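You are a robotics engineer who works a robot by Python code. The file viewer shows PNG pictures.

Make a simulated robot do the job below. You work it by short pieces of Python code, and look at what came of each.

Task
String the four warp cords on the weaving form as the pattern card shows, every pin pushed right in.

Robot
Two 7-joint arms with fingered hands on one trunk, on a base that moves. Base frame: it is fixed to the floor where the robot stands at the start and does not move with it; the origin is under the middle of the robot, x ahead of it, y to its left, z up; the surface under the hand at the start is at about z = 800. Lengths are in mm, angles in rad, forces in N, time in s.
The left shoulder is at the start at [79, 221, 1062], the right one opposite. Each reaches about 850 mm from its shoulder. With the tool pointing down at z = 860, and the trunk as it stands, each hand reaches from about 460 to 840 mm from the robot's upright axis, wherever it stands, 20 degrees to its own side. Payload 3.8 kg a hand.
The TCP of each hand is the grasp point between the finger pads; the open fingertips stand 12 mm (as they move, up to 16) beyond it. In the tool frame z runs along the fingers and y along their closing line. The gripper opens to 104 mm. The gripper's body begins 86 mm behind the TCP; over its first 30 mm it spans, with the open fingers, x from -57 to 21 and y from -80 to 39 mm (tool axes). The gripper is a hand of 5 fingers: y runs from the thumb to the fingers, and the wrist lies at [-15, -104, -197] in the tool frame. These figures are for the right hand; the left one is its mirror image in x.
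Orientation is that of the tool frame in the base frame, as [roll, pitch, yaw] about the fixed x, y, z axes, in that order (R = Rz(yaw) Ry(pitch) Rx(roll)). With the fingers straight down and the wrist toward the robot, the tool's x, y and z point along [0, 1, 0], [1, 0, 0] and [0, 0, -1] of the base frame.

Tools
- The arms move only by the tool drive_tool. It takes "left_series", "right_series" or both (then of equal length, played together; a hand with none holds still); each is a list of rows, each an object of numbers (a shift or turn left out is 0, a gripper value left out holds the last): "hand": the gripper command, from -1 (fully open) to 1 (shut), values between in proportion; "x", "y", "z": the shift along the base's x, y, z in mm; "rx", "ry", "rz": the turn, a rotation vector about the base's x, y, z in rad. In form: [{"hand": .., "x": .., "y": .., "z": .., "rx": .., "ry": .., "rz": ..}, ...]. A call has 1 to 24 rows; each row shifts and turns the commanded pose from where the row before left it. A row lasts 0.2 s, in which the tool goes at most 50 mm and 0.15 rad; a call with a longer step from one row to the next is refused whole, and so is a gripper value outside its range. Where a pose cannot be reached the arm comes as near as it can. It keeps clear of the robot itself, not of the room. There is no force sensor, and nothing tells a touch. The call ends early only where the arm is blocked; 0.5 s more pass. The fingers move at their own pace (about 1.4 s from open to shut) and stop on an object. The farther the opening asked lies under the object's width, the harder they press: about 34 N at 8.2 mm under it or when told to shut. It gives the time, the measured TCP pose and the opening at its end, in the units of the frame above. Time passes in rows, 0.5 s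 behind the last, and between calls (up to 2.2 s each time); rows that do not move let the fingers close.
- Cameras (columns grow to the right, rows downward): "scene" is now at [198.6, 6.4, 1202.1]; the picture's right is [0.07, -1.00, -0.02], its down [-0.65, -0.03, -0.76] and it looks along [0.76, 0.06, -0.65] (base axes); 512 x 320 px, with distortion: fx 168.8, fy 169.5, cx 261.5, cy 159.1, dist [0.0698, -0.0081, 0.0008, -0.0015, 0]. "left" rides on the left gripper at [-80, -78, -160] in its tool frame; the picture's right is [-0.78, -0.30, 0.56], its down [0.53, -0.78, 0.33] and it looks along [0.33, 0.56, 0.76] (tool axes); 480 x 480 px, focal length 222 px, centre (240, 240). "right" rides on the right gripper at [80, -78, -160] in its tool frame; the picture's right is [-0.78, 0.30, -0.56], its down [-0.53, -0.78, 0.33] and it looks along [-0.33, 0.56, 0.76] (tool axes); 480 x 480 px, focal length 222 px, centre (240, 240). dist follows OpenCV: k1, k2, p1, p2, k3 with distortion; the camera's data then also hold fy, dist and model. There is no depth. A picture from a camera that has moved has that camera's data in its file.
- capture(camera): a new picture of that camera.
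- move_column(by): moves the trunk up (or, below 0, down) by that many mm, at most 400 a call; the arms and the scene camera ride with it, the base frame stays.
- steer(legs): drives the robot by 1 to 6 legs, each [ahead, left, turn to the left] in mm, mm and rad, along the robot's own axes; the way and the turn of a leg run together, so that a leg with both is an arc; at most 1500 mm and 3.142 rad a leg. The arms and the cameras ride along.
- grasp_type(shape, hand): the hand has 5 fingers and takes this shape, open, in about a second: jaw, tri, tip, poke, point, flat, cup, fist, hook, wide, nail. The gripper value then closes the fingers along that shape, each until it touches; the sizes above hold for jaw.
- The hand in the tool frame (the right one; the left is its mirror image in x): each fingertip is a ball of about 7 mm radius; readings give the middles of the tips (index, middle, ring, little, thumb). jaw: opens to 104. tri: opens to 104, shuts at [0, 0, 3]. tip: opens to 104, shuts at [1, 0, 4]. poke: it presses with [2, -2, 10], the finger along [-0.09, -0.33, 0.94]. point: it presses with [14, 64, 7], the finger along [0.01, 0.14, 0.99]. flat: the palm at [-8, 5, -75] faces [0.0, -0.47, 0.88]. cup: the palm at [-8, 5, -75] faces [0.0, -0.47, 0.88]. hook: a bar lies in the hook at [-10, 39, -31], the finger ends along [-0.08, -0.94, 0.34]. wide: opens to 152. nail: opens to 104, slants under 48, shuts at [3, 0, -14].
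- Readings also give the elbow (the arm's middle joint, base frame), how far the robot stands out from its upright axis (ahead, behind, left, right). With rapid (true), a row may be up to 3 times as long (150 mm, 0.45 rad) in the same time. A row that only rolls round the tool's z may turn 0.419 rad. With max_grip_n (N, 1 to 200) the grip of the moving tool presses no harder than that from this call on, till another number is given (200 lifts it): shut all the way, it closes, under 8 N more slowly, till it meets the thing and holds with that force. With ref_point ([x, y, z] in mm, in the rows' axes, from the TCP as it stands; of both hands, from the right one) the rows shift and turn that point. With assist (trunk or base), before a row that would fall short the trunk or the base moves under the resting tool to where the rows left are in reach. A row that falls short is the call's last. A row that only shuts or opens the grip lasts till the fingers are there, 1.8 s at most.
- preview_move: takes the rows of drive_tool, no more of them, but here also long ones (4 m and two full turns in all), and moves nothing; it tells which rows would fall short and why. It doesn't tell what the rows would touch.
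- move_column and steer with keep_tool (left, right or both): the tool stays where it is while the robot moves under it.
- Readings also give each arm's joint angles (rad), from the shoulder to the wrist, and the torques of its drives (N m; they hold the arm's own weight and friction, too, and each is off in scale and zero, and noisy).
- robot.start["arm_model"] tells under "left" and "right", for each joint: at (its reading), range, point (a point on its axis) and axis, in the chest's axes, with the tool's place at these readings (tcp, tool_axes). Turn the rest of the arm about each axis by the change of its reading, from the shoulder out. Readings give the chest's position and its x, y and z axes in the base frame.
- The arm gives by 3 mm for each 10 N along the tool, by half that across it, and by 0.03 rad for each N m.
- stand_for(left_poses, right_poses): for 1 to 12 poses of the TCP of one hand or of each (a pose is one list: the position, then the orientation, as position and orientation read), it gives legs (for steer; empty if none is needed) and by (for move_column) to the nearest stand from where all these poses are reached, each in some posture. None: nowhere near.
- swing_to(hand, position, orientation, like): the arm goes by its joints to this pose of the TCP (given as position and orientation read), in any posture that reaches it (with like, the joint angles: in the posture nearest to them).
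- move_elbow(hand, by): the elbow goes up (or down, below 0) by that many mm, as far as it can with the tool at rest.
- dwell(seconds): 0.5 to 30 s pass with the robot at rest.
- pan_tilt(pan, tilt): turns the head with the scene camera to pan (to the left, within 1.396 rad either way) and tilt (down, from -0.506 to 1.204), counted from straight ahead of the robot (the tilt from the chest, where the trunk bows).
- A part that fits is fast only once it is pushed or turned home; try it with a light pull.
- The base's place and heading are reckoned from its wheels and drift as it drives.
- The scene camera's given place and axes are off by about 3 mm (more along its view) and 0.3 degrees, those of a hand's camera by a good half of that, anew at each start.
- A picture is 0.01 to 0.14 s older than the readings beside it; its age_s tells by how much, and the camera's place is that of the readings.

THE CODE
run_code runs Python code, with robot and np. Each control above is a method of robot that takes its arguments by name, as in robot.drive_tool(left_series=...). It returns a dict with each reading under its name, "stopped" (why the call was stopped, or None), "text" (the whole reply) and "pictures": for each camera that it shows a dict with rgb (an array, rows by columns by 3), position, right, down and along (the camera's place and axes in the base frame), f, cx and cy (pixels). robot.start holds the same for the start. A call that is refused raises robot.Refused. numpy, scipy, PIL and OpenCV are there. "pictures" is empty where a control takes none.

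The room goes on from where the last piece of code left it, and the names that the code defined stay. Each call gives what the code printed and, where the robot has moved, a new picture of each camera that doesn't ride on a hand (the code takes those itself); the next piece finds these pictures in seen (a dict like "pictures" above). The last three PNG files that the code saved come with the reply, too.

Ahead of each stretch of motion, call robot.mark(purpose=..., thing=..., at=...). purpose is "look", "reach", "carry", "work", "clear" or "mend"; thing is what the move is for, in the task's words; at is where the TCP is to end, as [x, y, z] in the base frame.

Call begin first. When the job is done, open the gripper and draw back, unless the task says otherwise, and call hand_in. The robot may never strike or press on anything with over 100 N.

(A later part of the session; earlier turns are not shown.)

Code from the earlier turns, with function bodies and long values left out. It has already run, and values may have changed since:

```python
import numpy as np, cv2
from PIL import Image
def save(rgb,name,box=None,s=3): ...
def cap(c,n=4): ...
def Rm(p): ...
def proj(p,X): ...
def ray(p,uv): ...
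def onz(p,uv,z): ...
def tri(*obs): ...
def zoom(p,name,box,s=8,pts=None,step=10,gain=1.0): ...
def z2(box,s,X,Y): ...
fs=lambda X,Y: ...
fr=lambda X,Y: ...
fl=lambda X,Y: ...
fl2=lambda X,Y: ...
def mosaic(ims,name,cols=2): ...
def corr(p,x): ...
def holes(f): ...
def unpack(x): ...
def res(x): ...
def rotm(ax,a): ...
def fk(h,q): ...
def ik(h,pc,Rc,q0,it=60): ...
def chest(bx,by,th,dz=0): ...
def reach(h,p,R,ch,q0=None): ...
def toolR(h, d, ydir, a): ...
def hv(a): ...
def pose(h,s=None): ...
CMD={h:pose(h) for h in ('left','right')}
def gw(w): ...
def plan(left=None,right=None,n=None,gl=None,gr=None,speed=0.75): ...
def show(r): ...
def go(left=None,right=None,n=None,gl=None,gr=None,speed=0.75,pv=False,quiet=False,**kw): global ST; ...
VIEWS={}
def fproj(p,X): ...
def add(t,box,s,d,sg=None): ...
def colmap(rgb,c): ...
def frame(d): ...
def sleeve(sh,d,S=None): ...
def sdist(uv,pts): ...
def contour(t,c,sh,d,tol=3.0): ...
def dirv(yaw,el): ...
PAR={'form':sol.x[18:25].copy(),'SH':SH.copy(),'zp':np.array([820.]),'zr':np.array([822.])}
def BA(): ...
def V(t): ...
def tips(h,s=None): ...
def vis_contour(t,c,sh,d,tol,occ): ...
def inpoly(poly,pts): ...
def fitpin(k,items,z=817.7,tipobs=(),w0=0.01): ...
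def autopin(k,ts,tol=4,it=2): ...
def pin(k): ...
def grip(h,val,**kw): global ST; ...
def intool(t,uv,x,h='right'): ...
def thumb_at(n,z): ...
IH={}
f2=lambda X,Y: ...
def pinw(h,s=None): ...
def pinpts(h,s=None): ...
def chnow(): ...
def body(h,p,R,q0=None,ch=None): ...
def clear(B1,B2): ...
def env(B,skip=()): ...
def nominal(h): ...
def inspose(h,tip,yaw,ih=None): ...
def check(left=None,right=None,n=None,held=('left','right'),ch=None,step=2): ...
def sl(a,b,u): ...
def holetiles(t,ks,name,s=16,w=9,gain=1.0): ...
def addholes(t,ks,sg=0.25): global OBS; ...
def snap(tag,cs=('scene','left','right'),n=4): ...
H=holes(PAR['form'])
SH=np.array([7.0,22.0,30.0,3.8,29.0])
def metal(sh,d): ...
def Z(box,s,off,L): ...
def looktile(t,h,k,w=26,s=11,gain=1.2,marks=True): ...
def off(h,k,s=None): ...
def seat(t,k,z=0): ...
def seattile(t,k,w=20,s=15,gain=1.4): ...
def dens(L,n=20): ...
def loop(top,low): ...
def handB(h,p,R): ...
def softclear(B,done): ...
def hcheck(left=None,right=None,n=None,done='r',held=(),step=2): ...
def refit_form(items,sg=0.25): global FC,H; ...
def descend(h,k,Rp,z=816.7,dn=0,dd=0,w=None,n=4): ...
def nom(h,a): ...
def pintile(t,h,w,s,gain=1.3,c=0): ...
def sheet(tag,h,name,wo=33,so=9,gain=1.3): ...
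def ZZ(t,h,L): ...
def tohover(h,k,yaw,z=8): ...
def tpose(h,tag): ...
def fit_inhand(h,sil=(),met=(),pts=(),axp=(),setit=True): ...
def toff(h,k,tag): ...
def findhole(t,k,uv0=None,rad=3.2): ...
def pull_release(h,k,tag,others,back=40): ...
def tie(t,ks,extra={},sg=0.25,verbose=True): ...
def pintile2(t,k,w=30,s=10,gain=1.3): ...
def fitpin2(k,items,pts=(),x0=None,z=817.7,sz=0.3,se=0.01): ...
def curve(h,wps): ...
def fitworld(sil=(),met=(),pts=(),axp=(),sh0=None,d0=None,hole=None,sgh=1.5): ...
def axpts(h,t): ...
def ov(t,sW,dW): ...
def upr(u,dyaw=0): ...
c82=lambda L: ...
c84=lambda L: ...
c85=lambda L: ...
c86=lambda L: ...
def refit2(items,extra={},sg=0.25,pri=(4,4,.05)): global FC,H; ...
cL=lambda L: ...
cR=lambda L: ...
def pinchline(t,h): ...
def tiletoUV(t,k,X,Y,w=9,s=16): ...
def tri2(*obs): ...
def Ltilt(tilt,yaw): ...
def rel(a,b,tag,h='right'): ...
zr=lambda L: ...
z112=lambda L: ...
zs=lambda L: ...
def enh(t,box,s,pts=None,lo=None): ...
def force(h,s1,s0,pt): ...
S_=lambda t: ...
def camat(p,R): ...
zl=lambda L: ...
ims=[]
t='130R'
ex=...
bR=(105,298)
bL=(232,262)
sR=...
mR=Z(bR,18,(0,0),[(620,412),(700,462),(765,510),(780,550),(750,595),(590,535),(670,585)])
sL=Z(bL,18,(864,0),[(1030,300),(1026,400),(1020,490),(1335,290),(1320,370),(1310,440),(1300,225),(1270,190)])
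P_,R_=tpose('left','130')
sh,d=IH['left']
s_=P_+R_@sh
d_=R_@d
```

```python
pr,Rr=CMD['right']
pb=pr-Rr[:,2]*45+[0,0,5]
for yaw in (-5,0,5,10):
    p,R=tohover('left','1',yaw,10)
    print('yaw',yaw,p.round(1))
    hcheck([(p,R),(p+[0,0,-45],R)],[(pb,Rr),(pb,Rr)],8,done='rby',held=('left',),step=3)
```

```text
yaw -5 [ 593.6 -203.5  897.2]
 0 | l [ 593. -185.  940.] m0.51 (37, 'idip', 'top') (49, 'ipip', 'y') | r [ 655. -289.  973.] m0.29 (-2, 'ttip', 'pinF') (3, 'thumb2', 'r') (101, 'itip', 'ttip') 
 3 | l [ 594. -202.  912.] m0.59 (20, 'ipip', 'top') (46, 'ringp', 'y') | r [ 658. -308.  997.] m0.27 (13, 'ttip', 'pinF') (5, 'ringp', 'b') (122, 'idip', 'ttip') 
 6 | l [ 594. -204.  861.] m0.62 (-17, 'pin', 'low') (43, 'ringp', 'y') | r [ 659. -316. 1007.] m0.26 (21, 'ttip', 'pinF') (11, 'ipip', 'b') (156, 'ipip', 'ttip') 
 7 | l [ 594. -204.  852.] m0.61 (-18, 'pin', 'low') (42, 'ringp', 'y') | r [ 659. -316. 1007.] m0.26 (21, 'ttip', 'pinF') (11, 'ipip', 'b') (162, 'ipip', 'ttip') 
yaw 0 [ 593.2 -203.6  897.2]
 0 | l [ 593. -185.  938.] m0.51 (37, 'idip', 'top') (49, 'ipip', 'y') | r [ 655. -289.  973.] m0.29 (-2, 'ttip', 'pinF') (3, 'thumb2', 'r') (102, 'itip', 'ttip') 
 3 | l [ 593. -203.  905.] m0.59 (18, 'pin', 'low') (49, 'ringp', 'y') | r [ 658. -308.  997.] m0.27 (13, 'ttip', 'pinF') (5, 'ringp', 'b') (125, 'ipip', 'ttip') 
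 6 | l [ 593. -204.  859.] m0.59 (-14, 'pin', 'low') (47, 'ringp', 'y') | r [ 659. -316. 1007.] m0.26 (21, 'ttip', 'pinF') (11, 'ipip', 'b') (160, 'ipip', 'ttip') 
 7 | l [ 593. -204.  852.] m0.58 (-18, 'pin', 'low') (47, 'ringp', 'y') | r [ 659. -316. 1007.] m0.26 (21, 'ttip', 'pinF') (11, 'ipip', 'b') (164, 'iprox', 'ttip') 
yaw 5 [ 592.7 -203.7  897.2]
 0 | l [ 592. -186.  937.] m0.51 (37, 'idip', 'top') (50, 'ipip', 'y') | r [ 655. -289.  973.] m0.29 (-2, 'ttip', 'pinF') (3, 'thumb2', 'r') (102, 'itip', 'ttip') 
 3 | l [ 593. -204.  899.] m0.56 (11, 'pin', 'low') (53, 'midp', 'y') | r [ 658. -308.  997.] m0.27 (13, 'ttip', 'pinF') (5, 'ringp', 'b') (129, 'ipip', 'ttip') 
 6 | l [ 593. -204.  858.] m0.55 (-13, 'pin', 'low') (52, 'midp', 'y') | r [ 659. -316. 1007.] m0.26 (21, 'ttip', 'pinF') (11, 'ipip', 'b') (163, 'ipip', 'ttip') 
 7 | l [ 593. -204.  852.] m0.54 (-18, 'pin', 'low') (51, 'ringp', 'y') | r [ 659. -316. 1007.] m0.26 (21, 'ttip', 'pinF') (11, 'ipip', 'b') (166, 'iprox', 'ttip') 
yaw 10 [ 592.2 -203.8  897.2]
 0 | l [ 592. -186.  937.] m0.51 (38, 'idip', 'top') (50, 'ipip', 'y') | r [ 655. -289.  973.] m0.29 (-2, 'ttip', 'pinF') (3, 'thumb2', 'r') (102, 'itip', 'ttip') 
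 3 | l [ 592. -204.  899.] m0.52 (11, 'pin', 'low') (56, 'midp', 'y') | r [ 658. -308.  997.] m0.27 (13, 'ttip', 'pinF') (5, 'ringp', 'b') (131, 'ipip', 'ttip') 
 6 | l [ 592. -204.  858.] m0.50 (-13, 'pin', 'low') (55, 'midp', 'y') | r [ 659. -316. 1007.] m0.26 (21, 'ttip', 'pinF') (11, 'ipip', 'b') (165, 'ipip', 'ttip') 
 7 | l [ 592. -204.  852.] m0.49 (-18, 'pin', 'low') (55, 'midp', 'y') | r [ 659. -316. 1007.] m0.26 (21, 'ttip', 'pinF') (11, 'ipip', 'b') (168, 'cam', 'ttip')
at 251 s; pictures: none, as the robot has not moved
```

```python
robot.mark(purpose='clear',thing='green pin in hole F',at=list(pb))
grip('right',gw(26))
p,R=tohover('left','1',3,10)
p=p+[1.5,-1.0,0]
robot.mark(purpose='carry',thing='green pin to hole 1',at=list(p))
go(left=[(p,R)],right=[(pb,Rr)],n=7)
snap('131',n=8)
Image.fromarray(VIEWS['131R']['rgb'].astype(np.uint8)).resize((960,960)).save('b.png')
Image.fromarray(VIEWS['131L']['rgb'].astype(np.uint8)).resize((960,960)).save('c.png')
c=fproj(V('131R'),H['1']+[0,0,30])[0];bR=(int(c[0]-28),int(c[1]-22));print(bR)
mosaic([enh('131R',(bR[0],bR[1],bR[0]+56,bR[1]+48),15),enh('131L',(226,262,282,310),15)],'a.png',2)
```

```text
t 253.1 stopped None
left [ 592.5 -181.4  939. ] err [ 0.1  0.6 -2. ] [ 0.002 -0.    -0.001] w 13.3 idx [0.0, 12.4, 3.7] th [0.7, -12.1, 1.9] q [2.07, 0.29, -1.749, 2.005, 0.789, -1.089, 2.459] tq [13.42, 1.44, 7.32, -1.05, -0.81, 0.13, -0.11]
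right [ 656.6 -286.7  968.5] err [ 2.6 -0.8  0. ] [-0.004 -0.002 -0.   ] w 25.0 idx [0.2, 21.1, 3.9] th [0.3, -21.1, 2.6] q [1.056, 1.361, -0.593, 1.758, -1.157, 1.052, -2.78] tq [9.08, 6.88, 8.28, 0.2, 0.32, -0.75, 0.05]
chest [152.7, -9.1, 1073.1] base [111.7, -8.0, -0.003]
t 255.6 stopped None
left [ 595.5 -203.7  896.1] err [ 0.8  0.8 -1.1] [-0.    -0.002  0.001] w 13.3 idx [0.0, 12.4, 3.7] th [0.7, -12.1, 1.9] q [2.019, 0.204, -1.819, 1.899, 0.757, -0.991, 2.342] tq [14.3, 1.91, 7.59, -0.57, -0.73, 0.09, -0.09]
right [ 661.5 -315.7 1007.9] err [2.3 0.1 1.2] [-0.004 -0.002 -0.   ] w 25.0 idx [-0.5, 20.1, 4.3] th [0.3, -21.1, 2.6] q [1.15, 1.321, -0.557, 1.641, -1.154, 1.204, -2.8] tq [9.45, 6.5, 8.0, 0.64, 0.34, -0.72, 0.05]
chest [152.3, -8.5, 1074.1] base [111.7, -8.0, -0.003]
(130, 318)
at 256 s; pictures: scene, b.png, c.png, a.png
```

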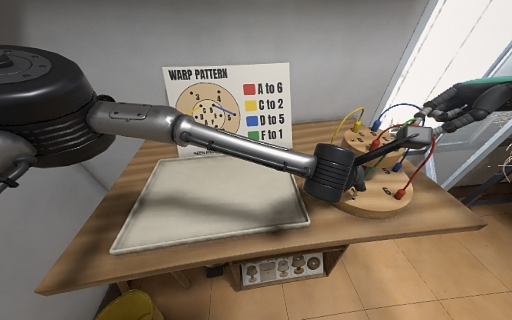

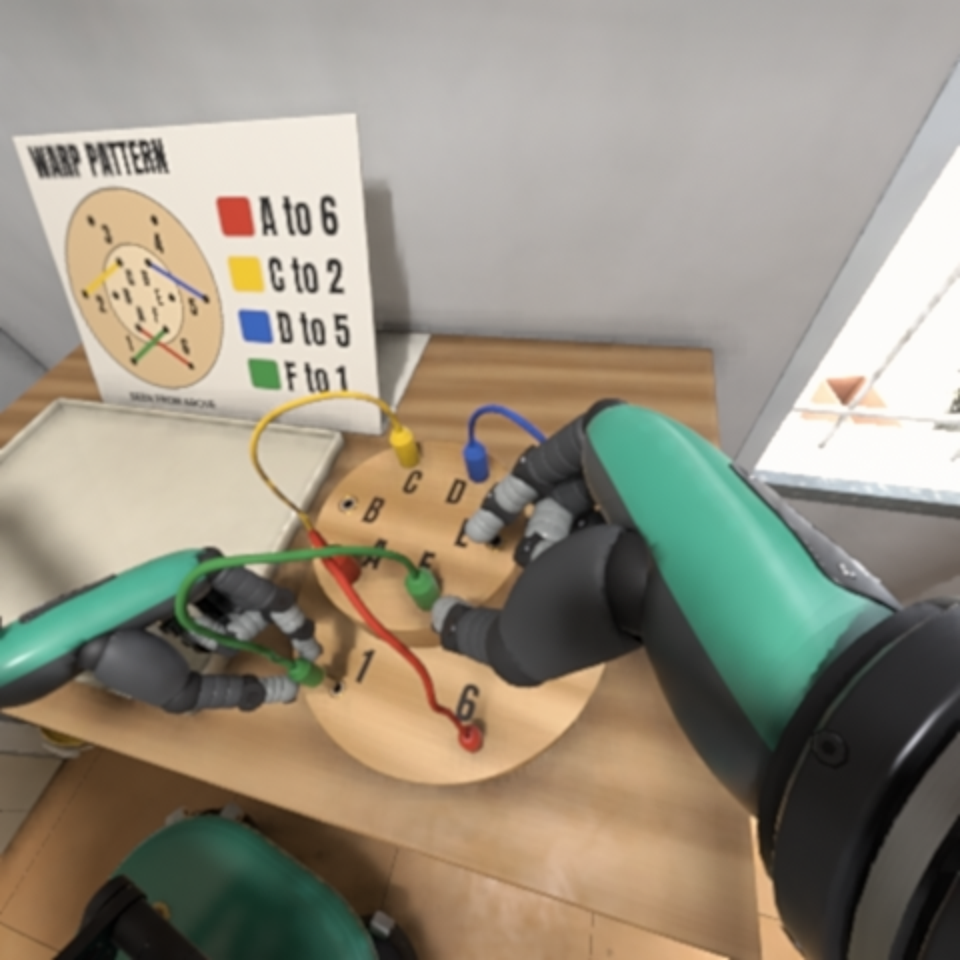

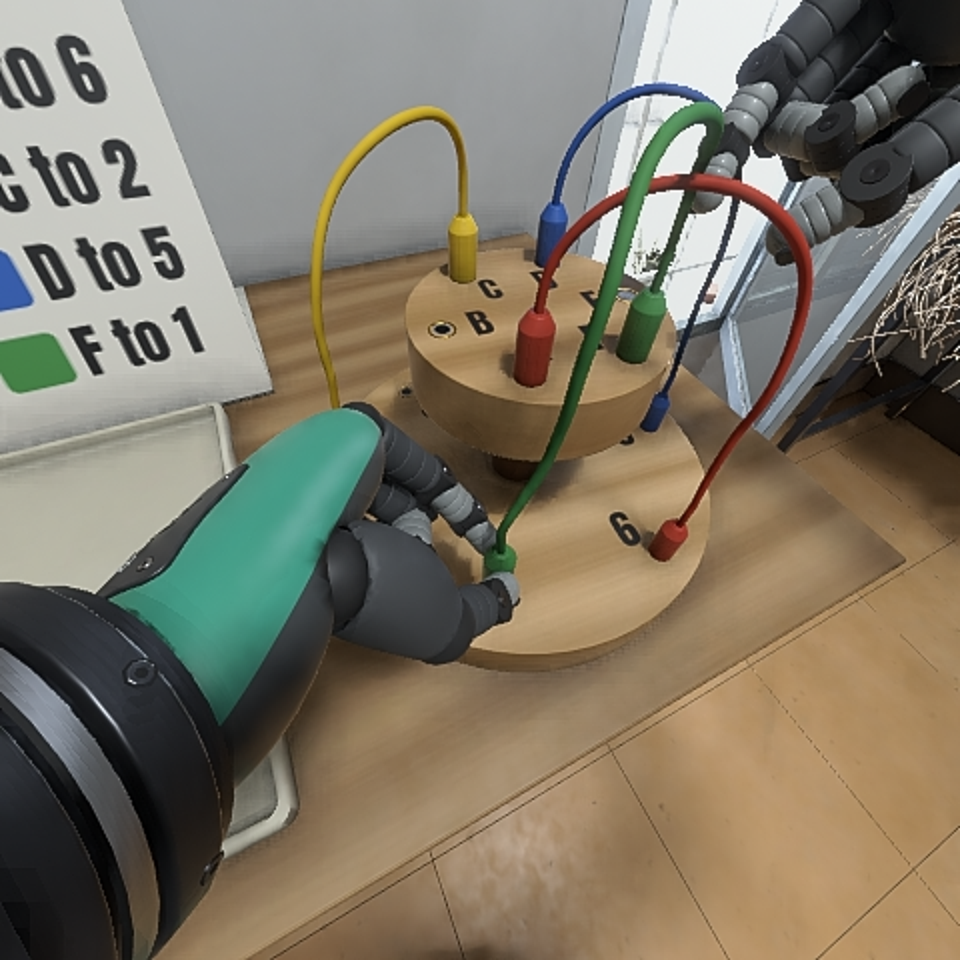

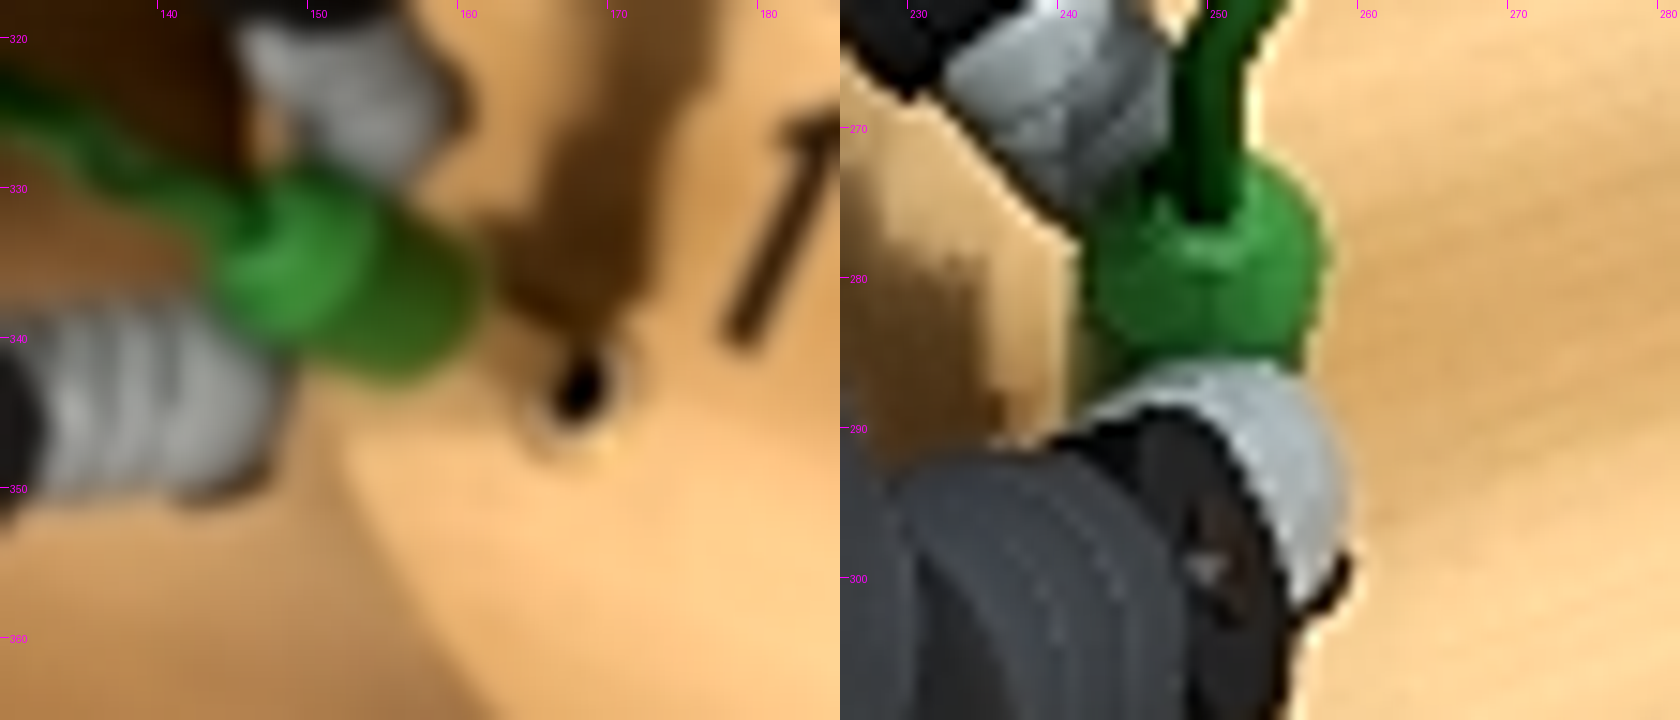

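```python
snap('131',n=16)
PAR.pop('v131R',None);PAR.pop('v131L',None)
ims=[seattile('131L',k,w=26,s=8,gain=1.0) for k in ['A','C','F','6']]+[seattile('131R',k,w=26,s=8,gain=1.0) for k in ['D','C','F','6']]
mosaic(ims,'a.png',4)
holetiles('131R',['1','B'],'b.png')
holetiles('131L',['B','3','E'],'c.png')
```

```text
at 256 s; pictures: a.png, b.png, c.png
```

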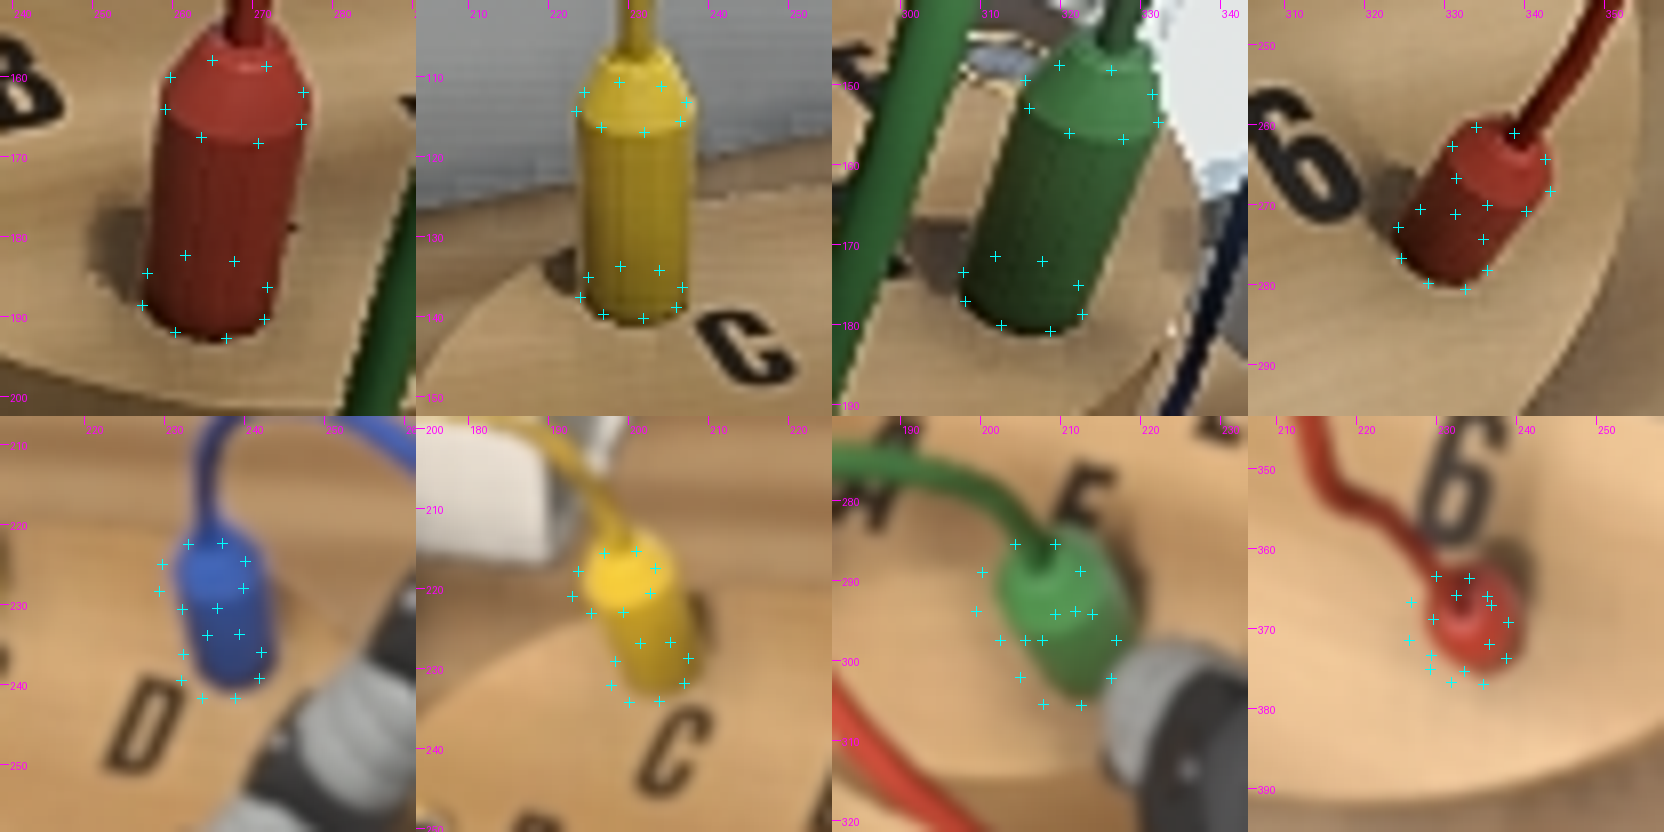

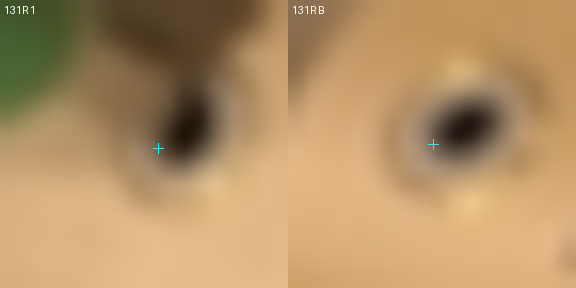

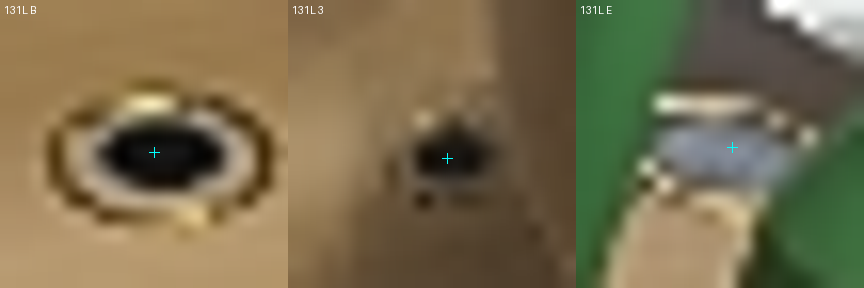

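```python
t='131R'
o=lambda t,k,d:fproj(V(t),H[k])[0]+d
ex={'1':tiletoUV(t,'1',186,134),'C':o(t,'C',[1.7,-0.7]),'D':o(t,'D',[2.1,-0.9]),'6':o(t,'6',[2.1,-0.9]),'F':o(t,'F',[2.3,-0.8])}
tie(t,['B'],ex)
t='131L'
ex={'A':o(t,'A',[0.4,0.3]),'C':o(t,'C',[0.3,0.5]),'F':o(t,'F',[0.1,0.3]),'6':o(t,'6',[-0.1,-0.2]),'E':tiletoUV(t,'E',730-576,156)}
tie(t,['B','3'],ex)
toff('left','1','131')
P_,R_=tpose('left','131');sh,d=IH['left'];s_=P_+R_@sh;d_=R_@d
bR=(138,322);bL=(232,262)
mosaic([enh('131R',(138,322,178,354),21),enh('131L',(232,262,272,294),21),
 enh('131R',(138,322,178,354),21,pts=fproj(V('131R'),np.vstack([sleeve(s_,d_)[::3],metal(s_,d_)[::3],H['1']]))),enh('131L',(232,262,272,294),21,pts=fproj(V('131L'),np.vstack([sleeve(s_,d_)[::3],[s_+d_*SH[4]]])))],'a.png',2)
c=V('131R');h0=fproj(c,H['1'])[0]
for d in np.eye(3):print(d,(fproj(c,H['1']+d)[0]-h0).round(2))
```

```text
131R [-2.208  0.406  0.327 -0.002 -0.001  0.   ] {'B': [-0.1, 0.2], '1': [0.1, 0.0], 'C': [0.2, -0.1], 'D': [-0.1, 0.0], '6': [-0.2, 0.0], 'F': [-0.0, -0.1]}
131L [-0.575 -0.042 -1.012 -0.     0.001 -0.   ] {'B': [-0.0, 0.1], '3': [-0.1, 0.2], 'A': [-0.1, -0.0], 'C': [0.1, -0.1], 'F': [-0.1, 0.0], '6': [-0.0, 0.0], 'E': [0.2, -0.1]}
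left 1 tied tip-hole [ 1.8 -0.2  9.7] shoulder-hole [ 1.8 -0.2 39.4] tilt [ 0.1 -0.1] tied-read [-0.5  0.6  0.8]
[1. 0. 0.] [ 0.39 -0.66]
[0. 1. 0.] [-0.53 -0.3 ]
[0. 0. 1.] [-0.25 -0.14]
at 256 s; pictures: a.png
```

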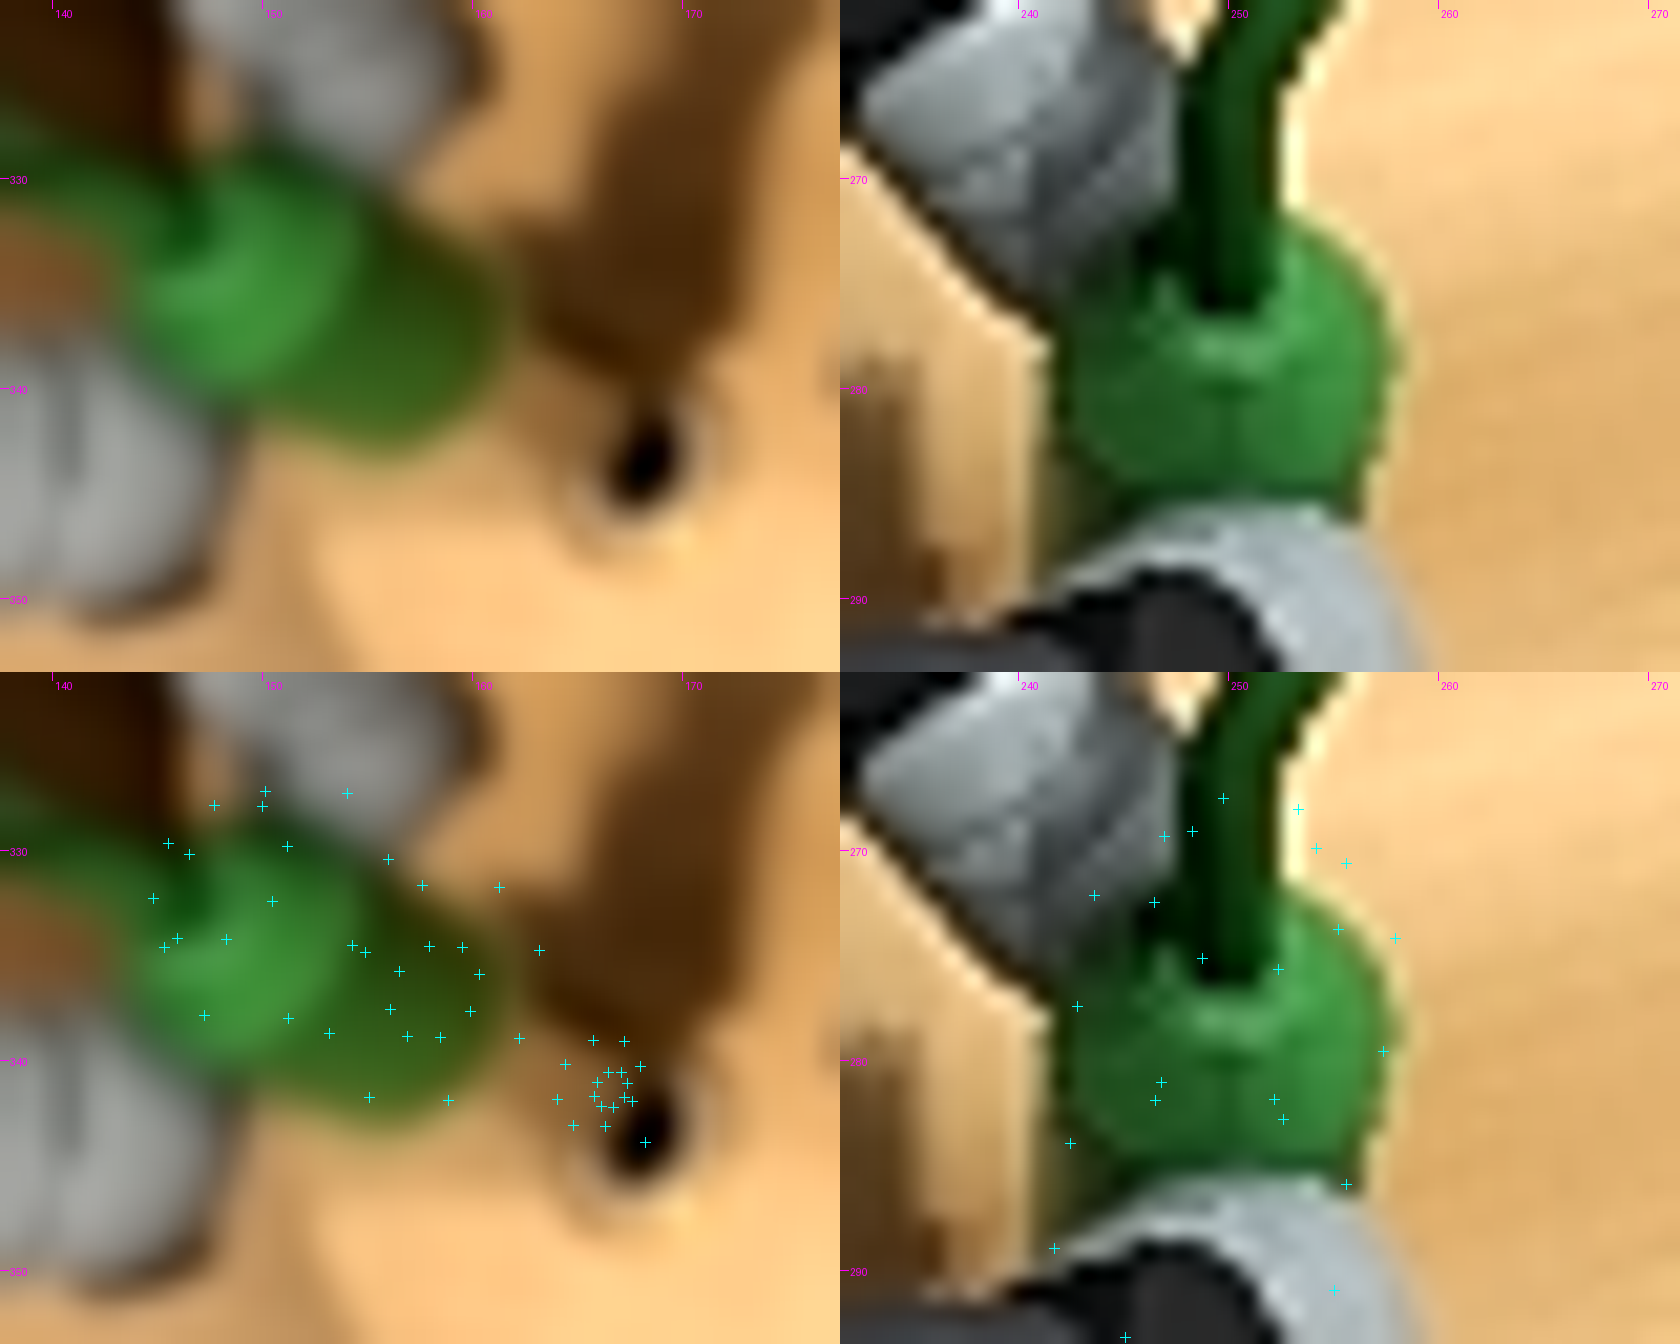

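```python
for t in ['124L','127L','129L','130L','131L']:
    P_,R_=pose('left',S_(t));c=VIEWS[t]
    print(t,(R_.T@(np.array(c['position'])-P_)).round(2),(R_.T@np.array(c['along'])).round(4))
bR=(138,322);bL=(232,262)
sR=Z(bR,21,(0,0),[(260,140),(400,205),(480,260),(515,320),(490,400),(440,450),(380,463),(300,435),(190,395),(135,330),(132,290)])
sL=Z(bL,21,(840,0),[(1052,360),(1048,450),(1040,540),(1400,360),(1385,440),(1368,510),(1370,270),(1310,222)])
P_,R_=tpose('left','131');sh,d=IH['left'];s0=P_+R_@sh;d0=R_@d
s_,d_=fitworld(sil=[('131R',sR),('131L',sL)],pts=[('131L',-31,Z(bL,21,(840,0),[(1225,285)])[0],0.7)],sh0=s0,d0=d0)
print(s_+d_*SH[4]-H['1'],s_-H['1'])
# same for the earlier pair, moved rigidly with the left camera
bR=(105,298)
sR0=Z(bR,18,(0,0),[(250,130),(420,195),(500,245),(590,310),(603,365),(575,450),(520,515),(440,545),(380,522),(300,468),(140,375),(105,300)])
sL0=Z(bL,18,(864,0),[(1030,300),(1026,400),(1020,490),(1335,290),(1320,370),(1310,440),(1300,225),(1270,190)])
P_,R_=tpose('left','130')
s1,d1=fitworld(sil=[('130R',sR0),('130L',sL0)],met=[('130R',mR)],pts=[('130L',-31,Z(bL,18,(864,0),[(1200,245)])[0],0.7)],sh0=P_+R_@sh,d0=R_@d)
c0=V('130L');c1=V('131L');Rd=Rm(c1)@Rm(c0).T
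s2=c1['position']+Rd@(s1-c0['position']);d2=Rd@d1
print('carried: tip-hole',s2+d2*SH[4]-H['1'],'sh',s2-H['1'],np.degrees(d2[:2]))
mosaic([enh('131R',(138,322,178,354),21,pts=fproj(V('131R'),np.vstack([sleeve(a,b)[::3],metal(a,b)[::3],H['1']]))) if i==0 else enh('131L',(232,262,272,294),21,pts=fproj(V('131L'),np.vstack([sleeve(a,b)[::3],[a+b*SH[4]]]))) for a,b in ((s_,d_),(s2,d2)) for i in (0,1)],'a.png',2)
```

```text
124L [ -80.25  -77.92 -160.15] [0.336 0.556 0.76 ]
127L [ -79.8   -77.74 -161.25] [0.336 0.556 0.76 ]
129L [ -80.48  -77.29 -159.08] [0.335 0.557 0.76 ]
130L [ -81.44  -74.9  -158.64] [0.335 0.554 0.762]
131L [ -79.96  -77.56 -159.13] [0.335 0.556 0.761]
sh [ 594.  -207.6  875.5] d [ 0.008 -0.01  -1.   ] tilt 0.7 az 127.0 tip-hole  
 [ 0.4 -0.1 -0.5  0.2  0.1  0.1 -0.2 -0.2  0.6  0.  -0.5  0.5  0.3  0.4  0.7  0.3  0.   1.3 -0.   0.8 -0.7]
[-0.241  0.421  8.953] [-0.468  0.728 38.698]
sh [ 592.6 -186.2  919.7] d [-0.008 -0.085 -0.996] tilt 4.9 az 85.0 tip-hole  
 [ 0.5  0.4  0.6  0.3 -0.2 -0.2  0.6  1.3  1.3  0.4  0.3 -0.1  1.4  0.9  0.8  0.8 -0.2  0.3  0.7  0.4  0.8  0.8  0.   0.1  0.2  0.2  0.5 -0.1 -0.9]
carried: tip-hole [-0.488  1.323  9.226] sh [-0.569  1.319 38.974] [0.157 0.008]
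at 256 s; pictures: a.png
```

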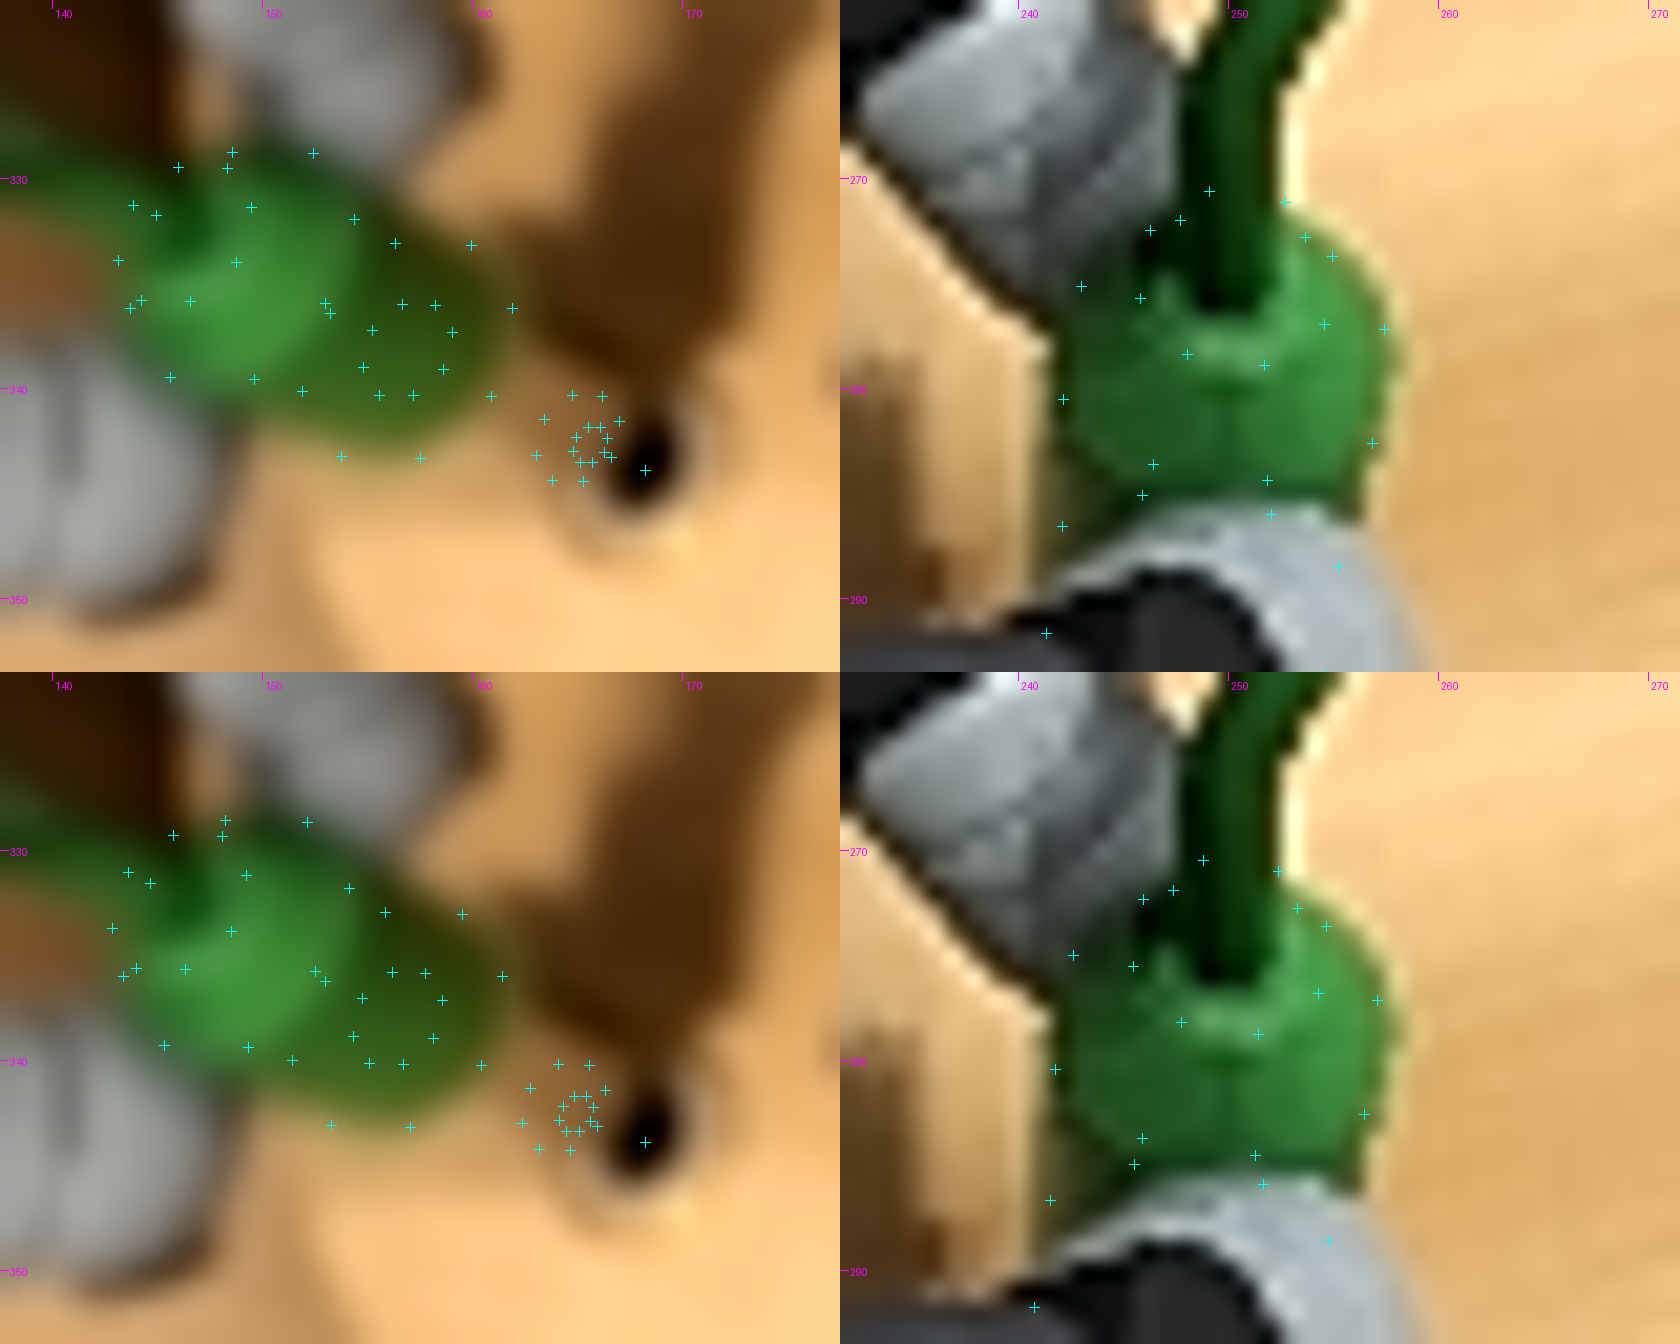

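```python
p,R=CMD['left']
p2=p+[0.1,-0.5,-16]
robot.mark(purpose='carry',thing='green pin into hole 1',at=list(p2))
go(left=[(p2,R)],n=6)
snap('132',n=10)
force('left',S_('132L'),S_('131L'),H['1'])
mosaic([enh('131R',(138,322,178,354),21),enh('131L',(232,262,272,294),21),enh('132R',(138,322,178,354),21),enh('132L',(232,262,272,294),21)],'a.png',2)
```

```text
t 257.3 stopped None
left [ 595.  -204.8  880.7] err [ 0.2  0.2 -0.5] [ 0.003 -0.005  0.003] w 13.3 idx [0.0, 12.4, 3.7] th [-0.7, -11.5, 3.0] q [2.005, 0.192, -1.845, 1.894, 0.719, -0.984, 2.374] tq [14.26, 1.43, 7.58, -0.46, -0.62, 0.15, -0.13]
right [ 661.9 -315.6 1008.4] err [2.7 0.2 1.7] [-0.004 -0.002 -0.   ] w 25.0 idx [-0.5, 20.1, 4.3] th [0.3, -21.1, 2.6] q [1.197, 1.335, -0.609, 1.642, -1.136, 1.192, -2.803] tq [9.07, 6.94, 7.92, 0.39, 0.42, -0.71, 0.07]
chest [153.2, -8.3, 1072.5] base [111.8, -8.0, -0.003]
F [ 0.5 -0.1  0.2] +- [0.8 1.  1.2] res [-0.3  0.5 -0.2  0.4 -0.1 -0.1  0.6]
at 257 s; pictures: scene, a.png
```

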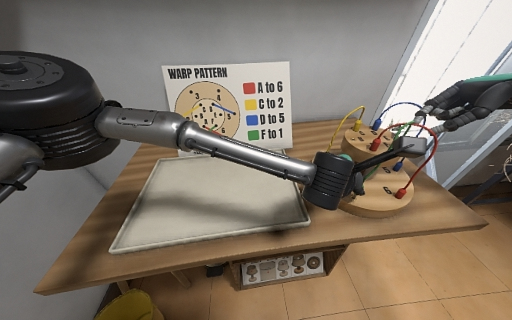

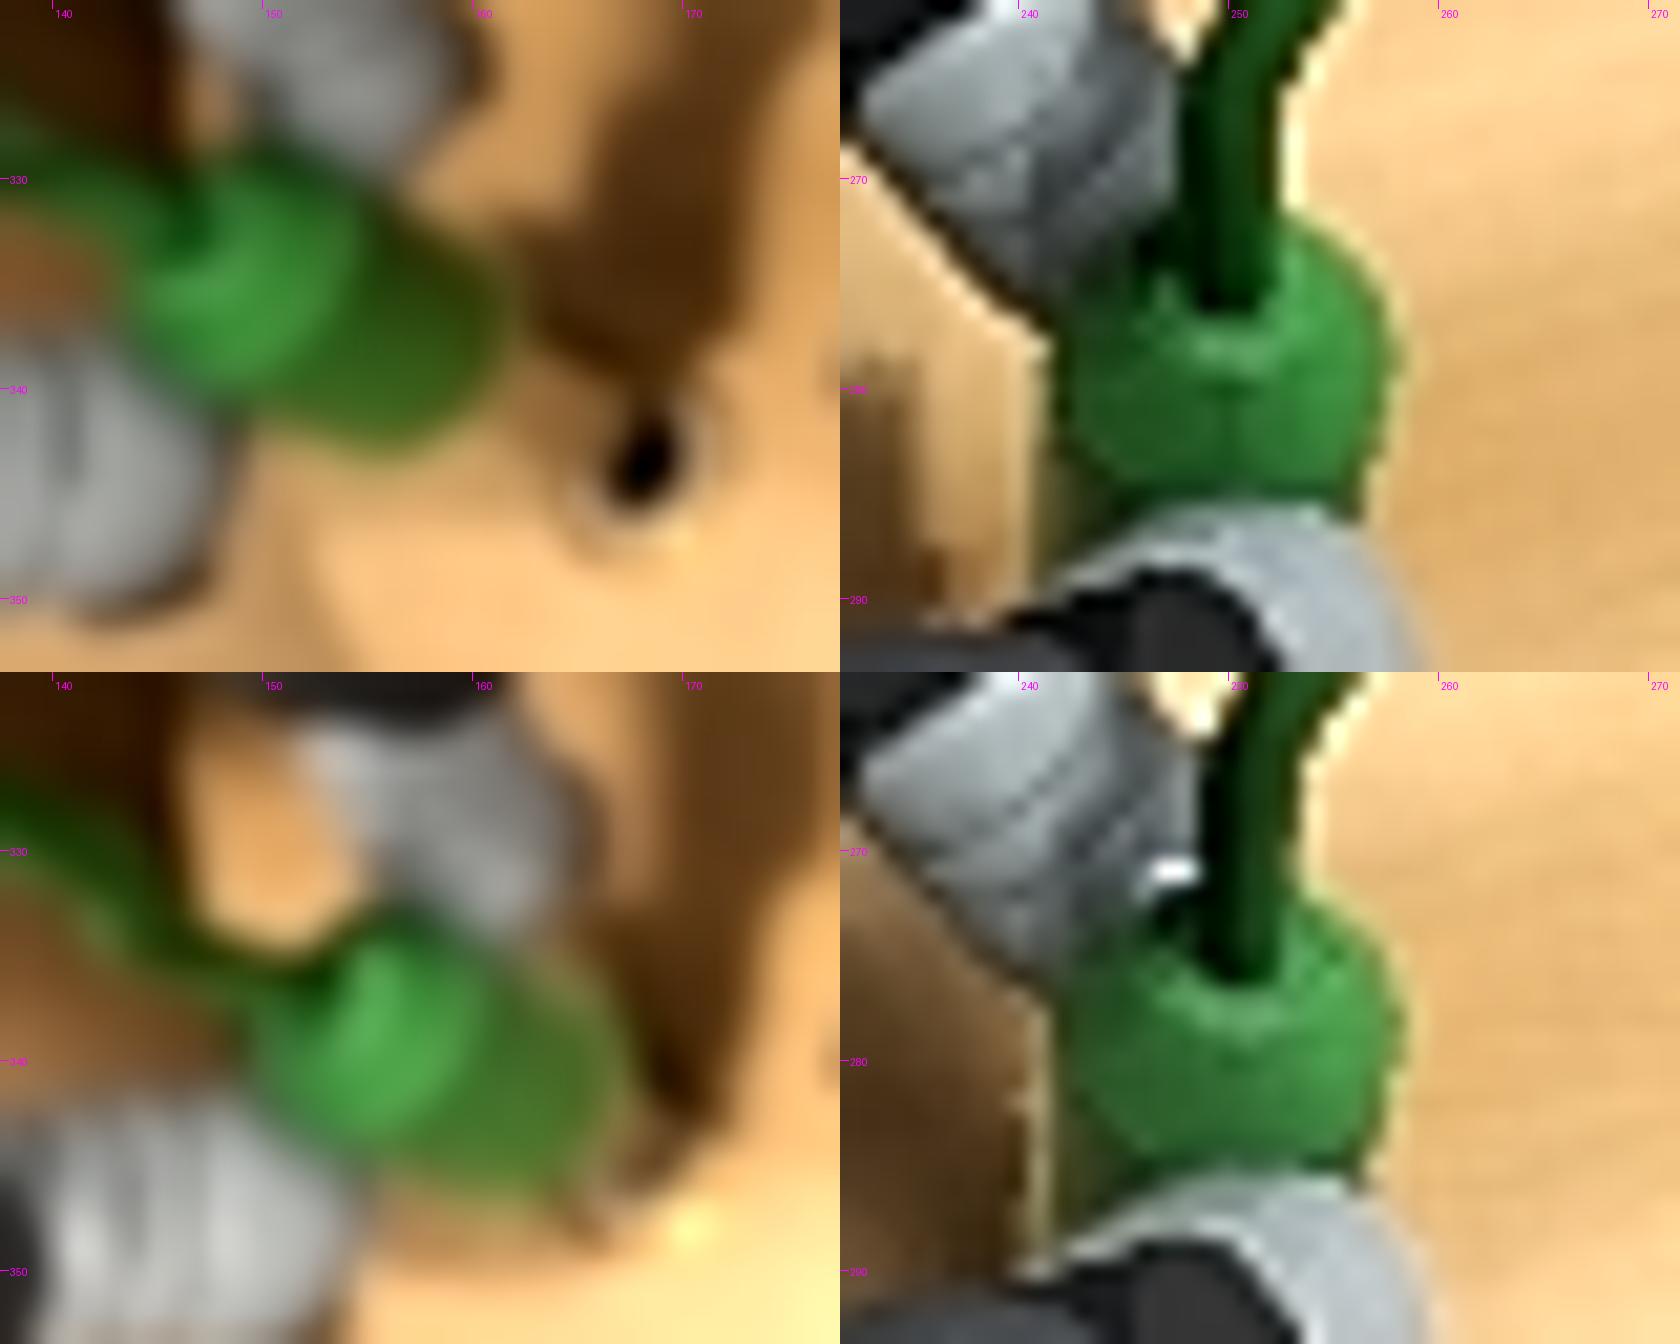

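```python
p,R=CMD['left']
p2=p+[0,0,-16]
robot.mark(purpose='work',thing='push green pin into hole 1',at=list(p2))
go(left=[(p2,R)],n=6,max_grip_n=21)
snap('133',n=8)
force('left',S_('133L'),S_('131L'),H['1'])
mosaic([enh('133R',(143,325,183,357),21),enh('133L',(232,262,272,294),21)],'a.png',2)
```

```text
t 258.9 stopped None
left [ 595.6 -204.8  867.4] err [0.8 0.2 2.2] [-0.004 -0.006  0.003] w 11.3 idx [-1.1, 11.0, 2.3] th [-1.5, -11.1, 2.4] q [1.972, 0.19, -1.857, 1.888, 0.67, -0.983, 2.389] tq [10.91, 0.17, 4.49, 0.92, 0.23, 0.14, -0.26]
right [ 661.3 -315.6 1007.9] err [2.1 0.2 1.2] [-0.004 -0.002 -0.   ] w 25.0 idx [-0.5, 20.1, 4.3] th [0.3, -21.1, 2.6] q [1.196, 1.335, -0.609, 1.642, -1.134, 1.192, -2.803] tq [9.53, 6.3, 8.06, 0.32, 0.34, -0.68, 0.04]
chest [151.3, -8.6, 1072.6] base [111.7, -8.0, -0.003]
F [1.4 0.7 6.9] +- [0.9 1.  1.2] res [ 0.5  0.7 -0.  -0.5  0.3  0.5 -0.4]
at 259 s; pictures: scene, a.png
```

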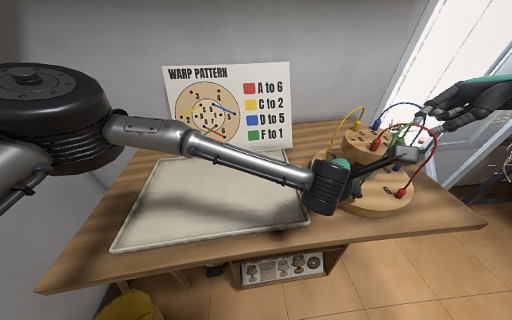

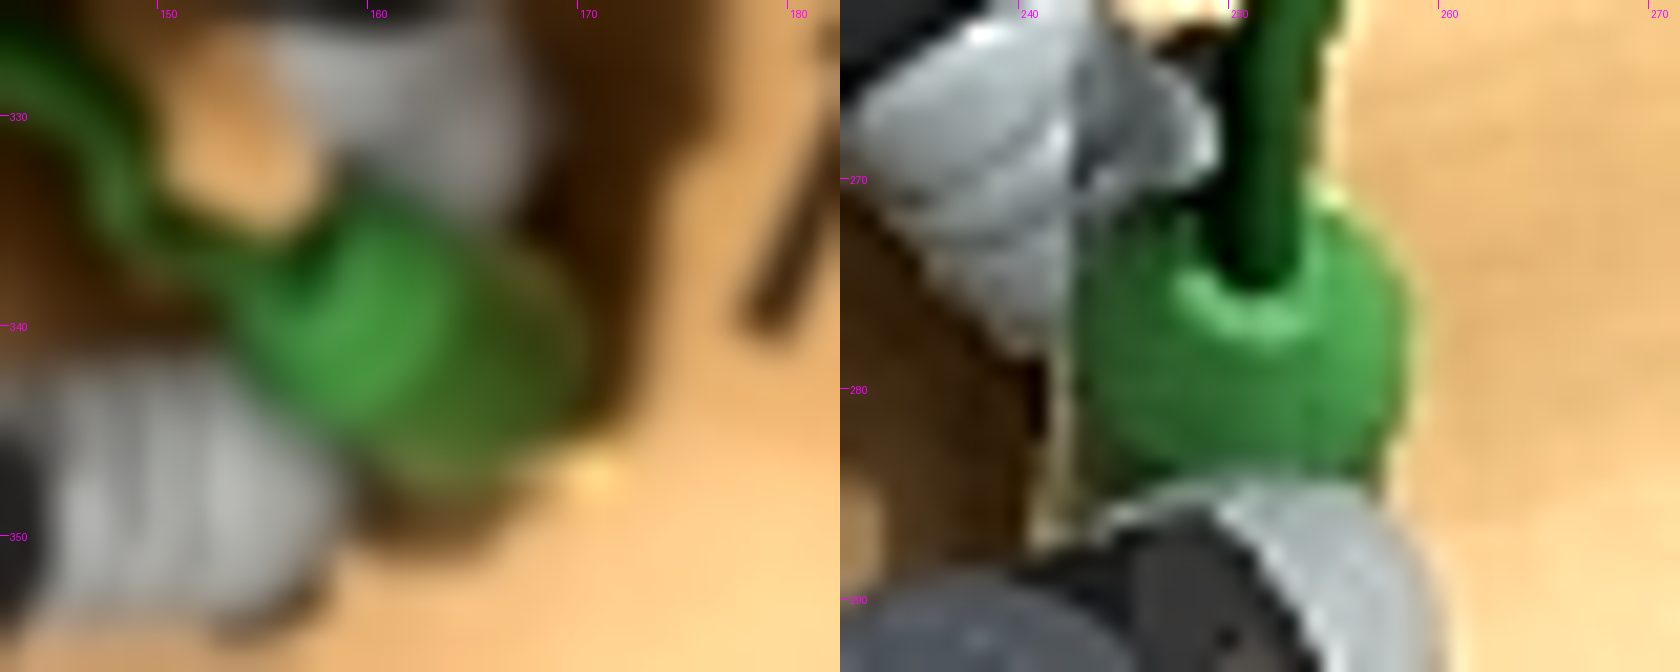

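```python
p,R=CMD['left']
p2=p+[0.3,0,-13]
robot.mark(purpose='work',thing='push green pin home in hole 1',at=list(p2))
go(left=[(p2,R)],n=6,max_grip_n=23)
snap('134',n=8)
force('left',S_('134L'),S_('131L'),H['1'])
mosaic([enh('134R',(143,325,183,357),21),enh('134L',(232,262,272,294),21)],'a.png',2)
```

```text
t 260.3 stopped None
left [ 596.1 -204.1  854.2] err [1.  0.9 2. ] [-0.006 -0.009 -0.   ] w 11.4 idx [-1.1, 11.0, 2.3] th [-1.5, -11.1, 2.4] q [1.96, 0.185, -1.883, 1.881, 0.637, -0.967, 2.414] tq [10.09, 0.39, 3.45, 0.56, 0.57, 0.05, -0.38]
right [ 659.9 -314.3 1008.7] err [0.7 1.5 2. ] [-0.004 -0.002 -0.   ] w 25.0 idx [-0.5, 20.1, 4.3] th [0.3, -21.1, 2.6] q [1.196, 1.335, -0.609, 1.642, -1.134, 1.192, -2.803] tq [9.77, 6.64, 8.05, 0.41, 0.34, -0.72, 0.07]
chest [150.8, -8.3, 1072.5] base [111.7, -8.0, -0.003]
F [1.2 0.7 9.7] +- [0.9 1.1 1.2] res [ 0.   0.3 -0.6  0.5 -0.5  0.1 -0.2]
at 260 s; pictures: scene, a.png
```

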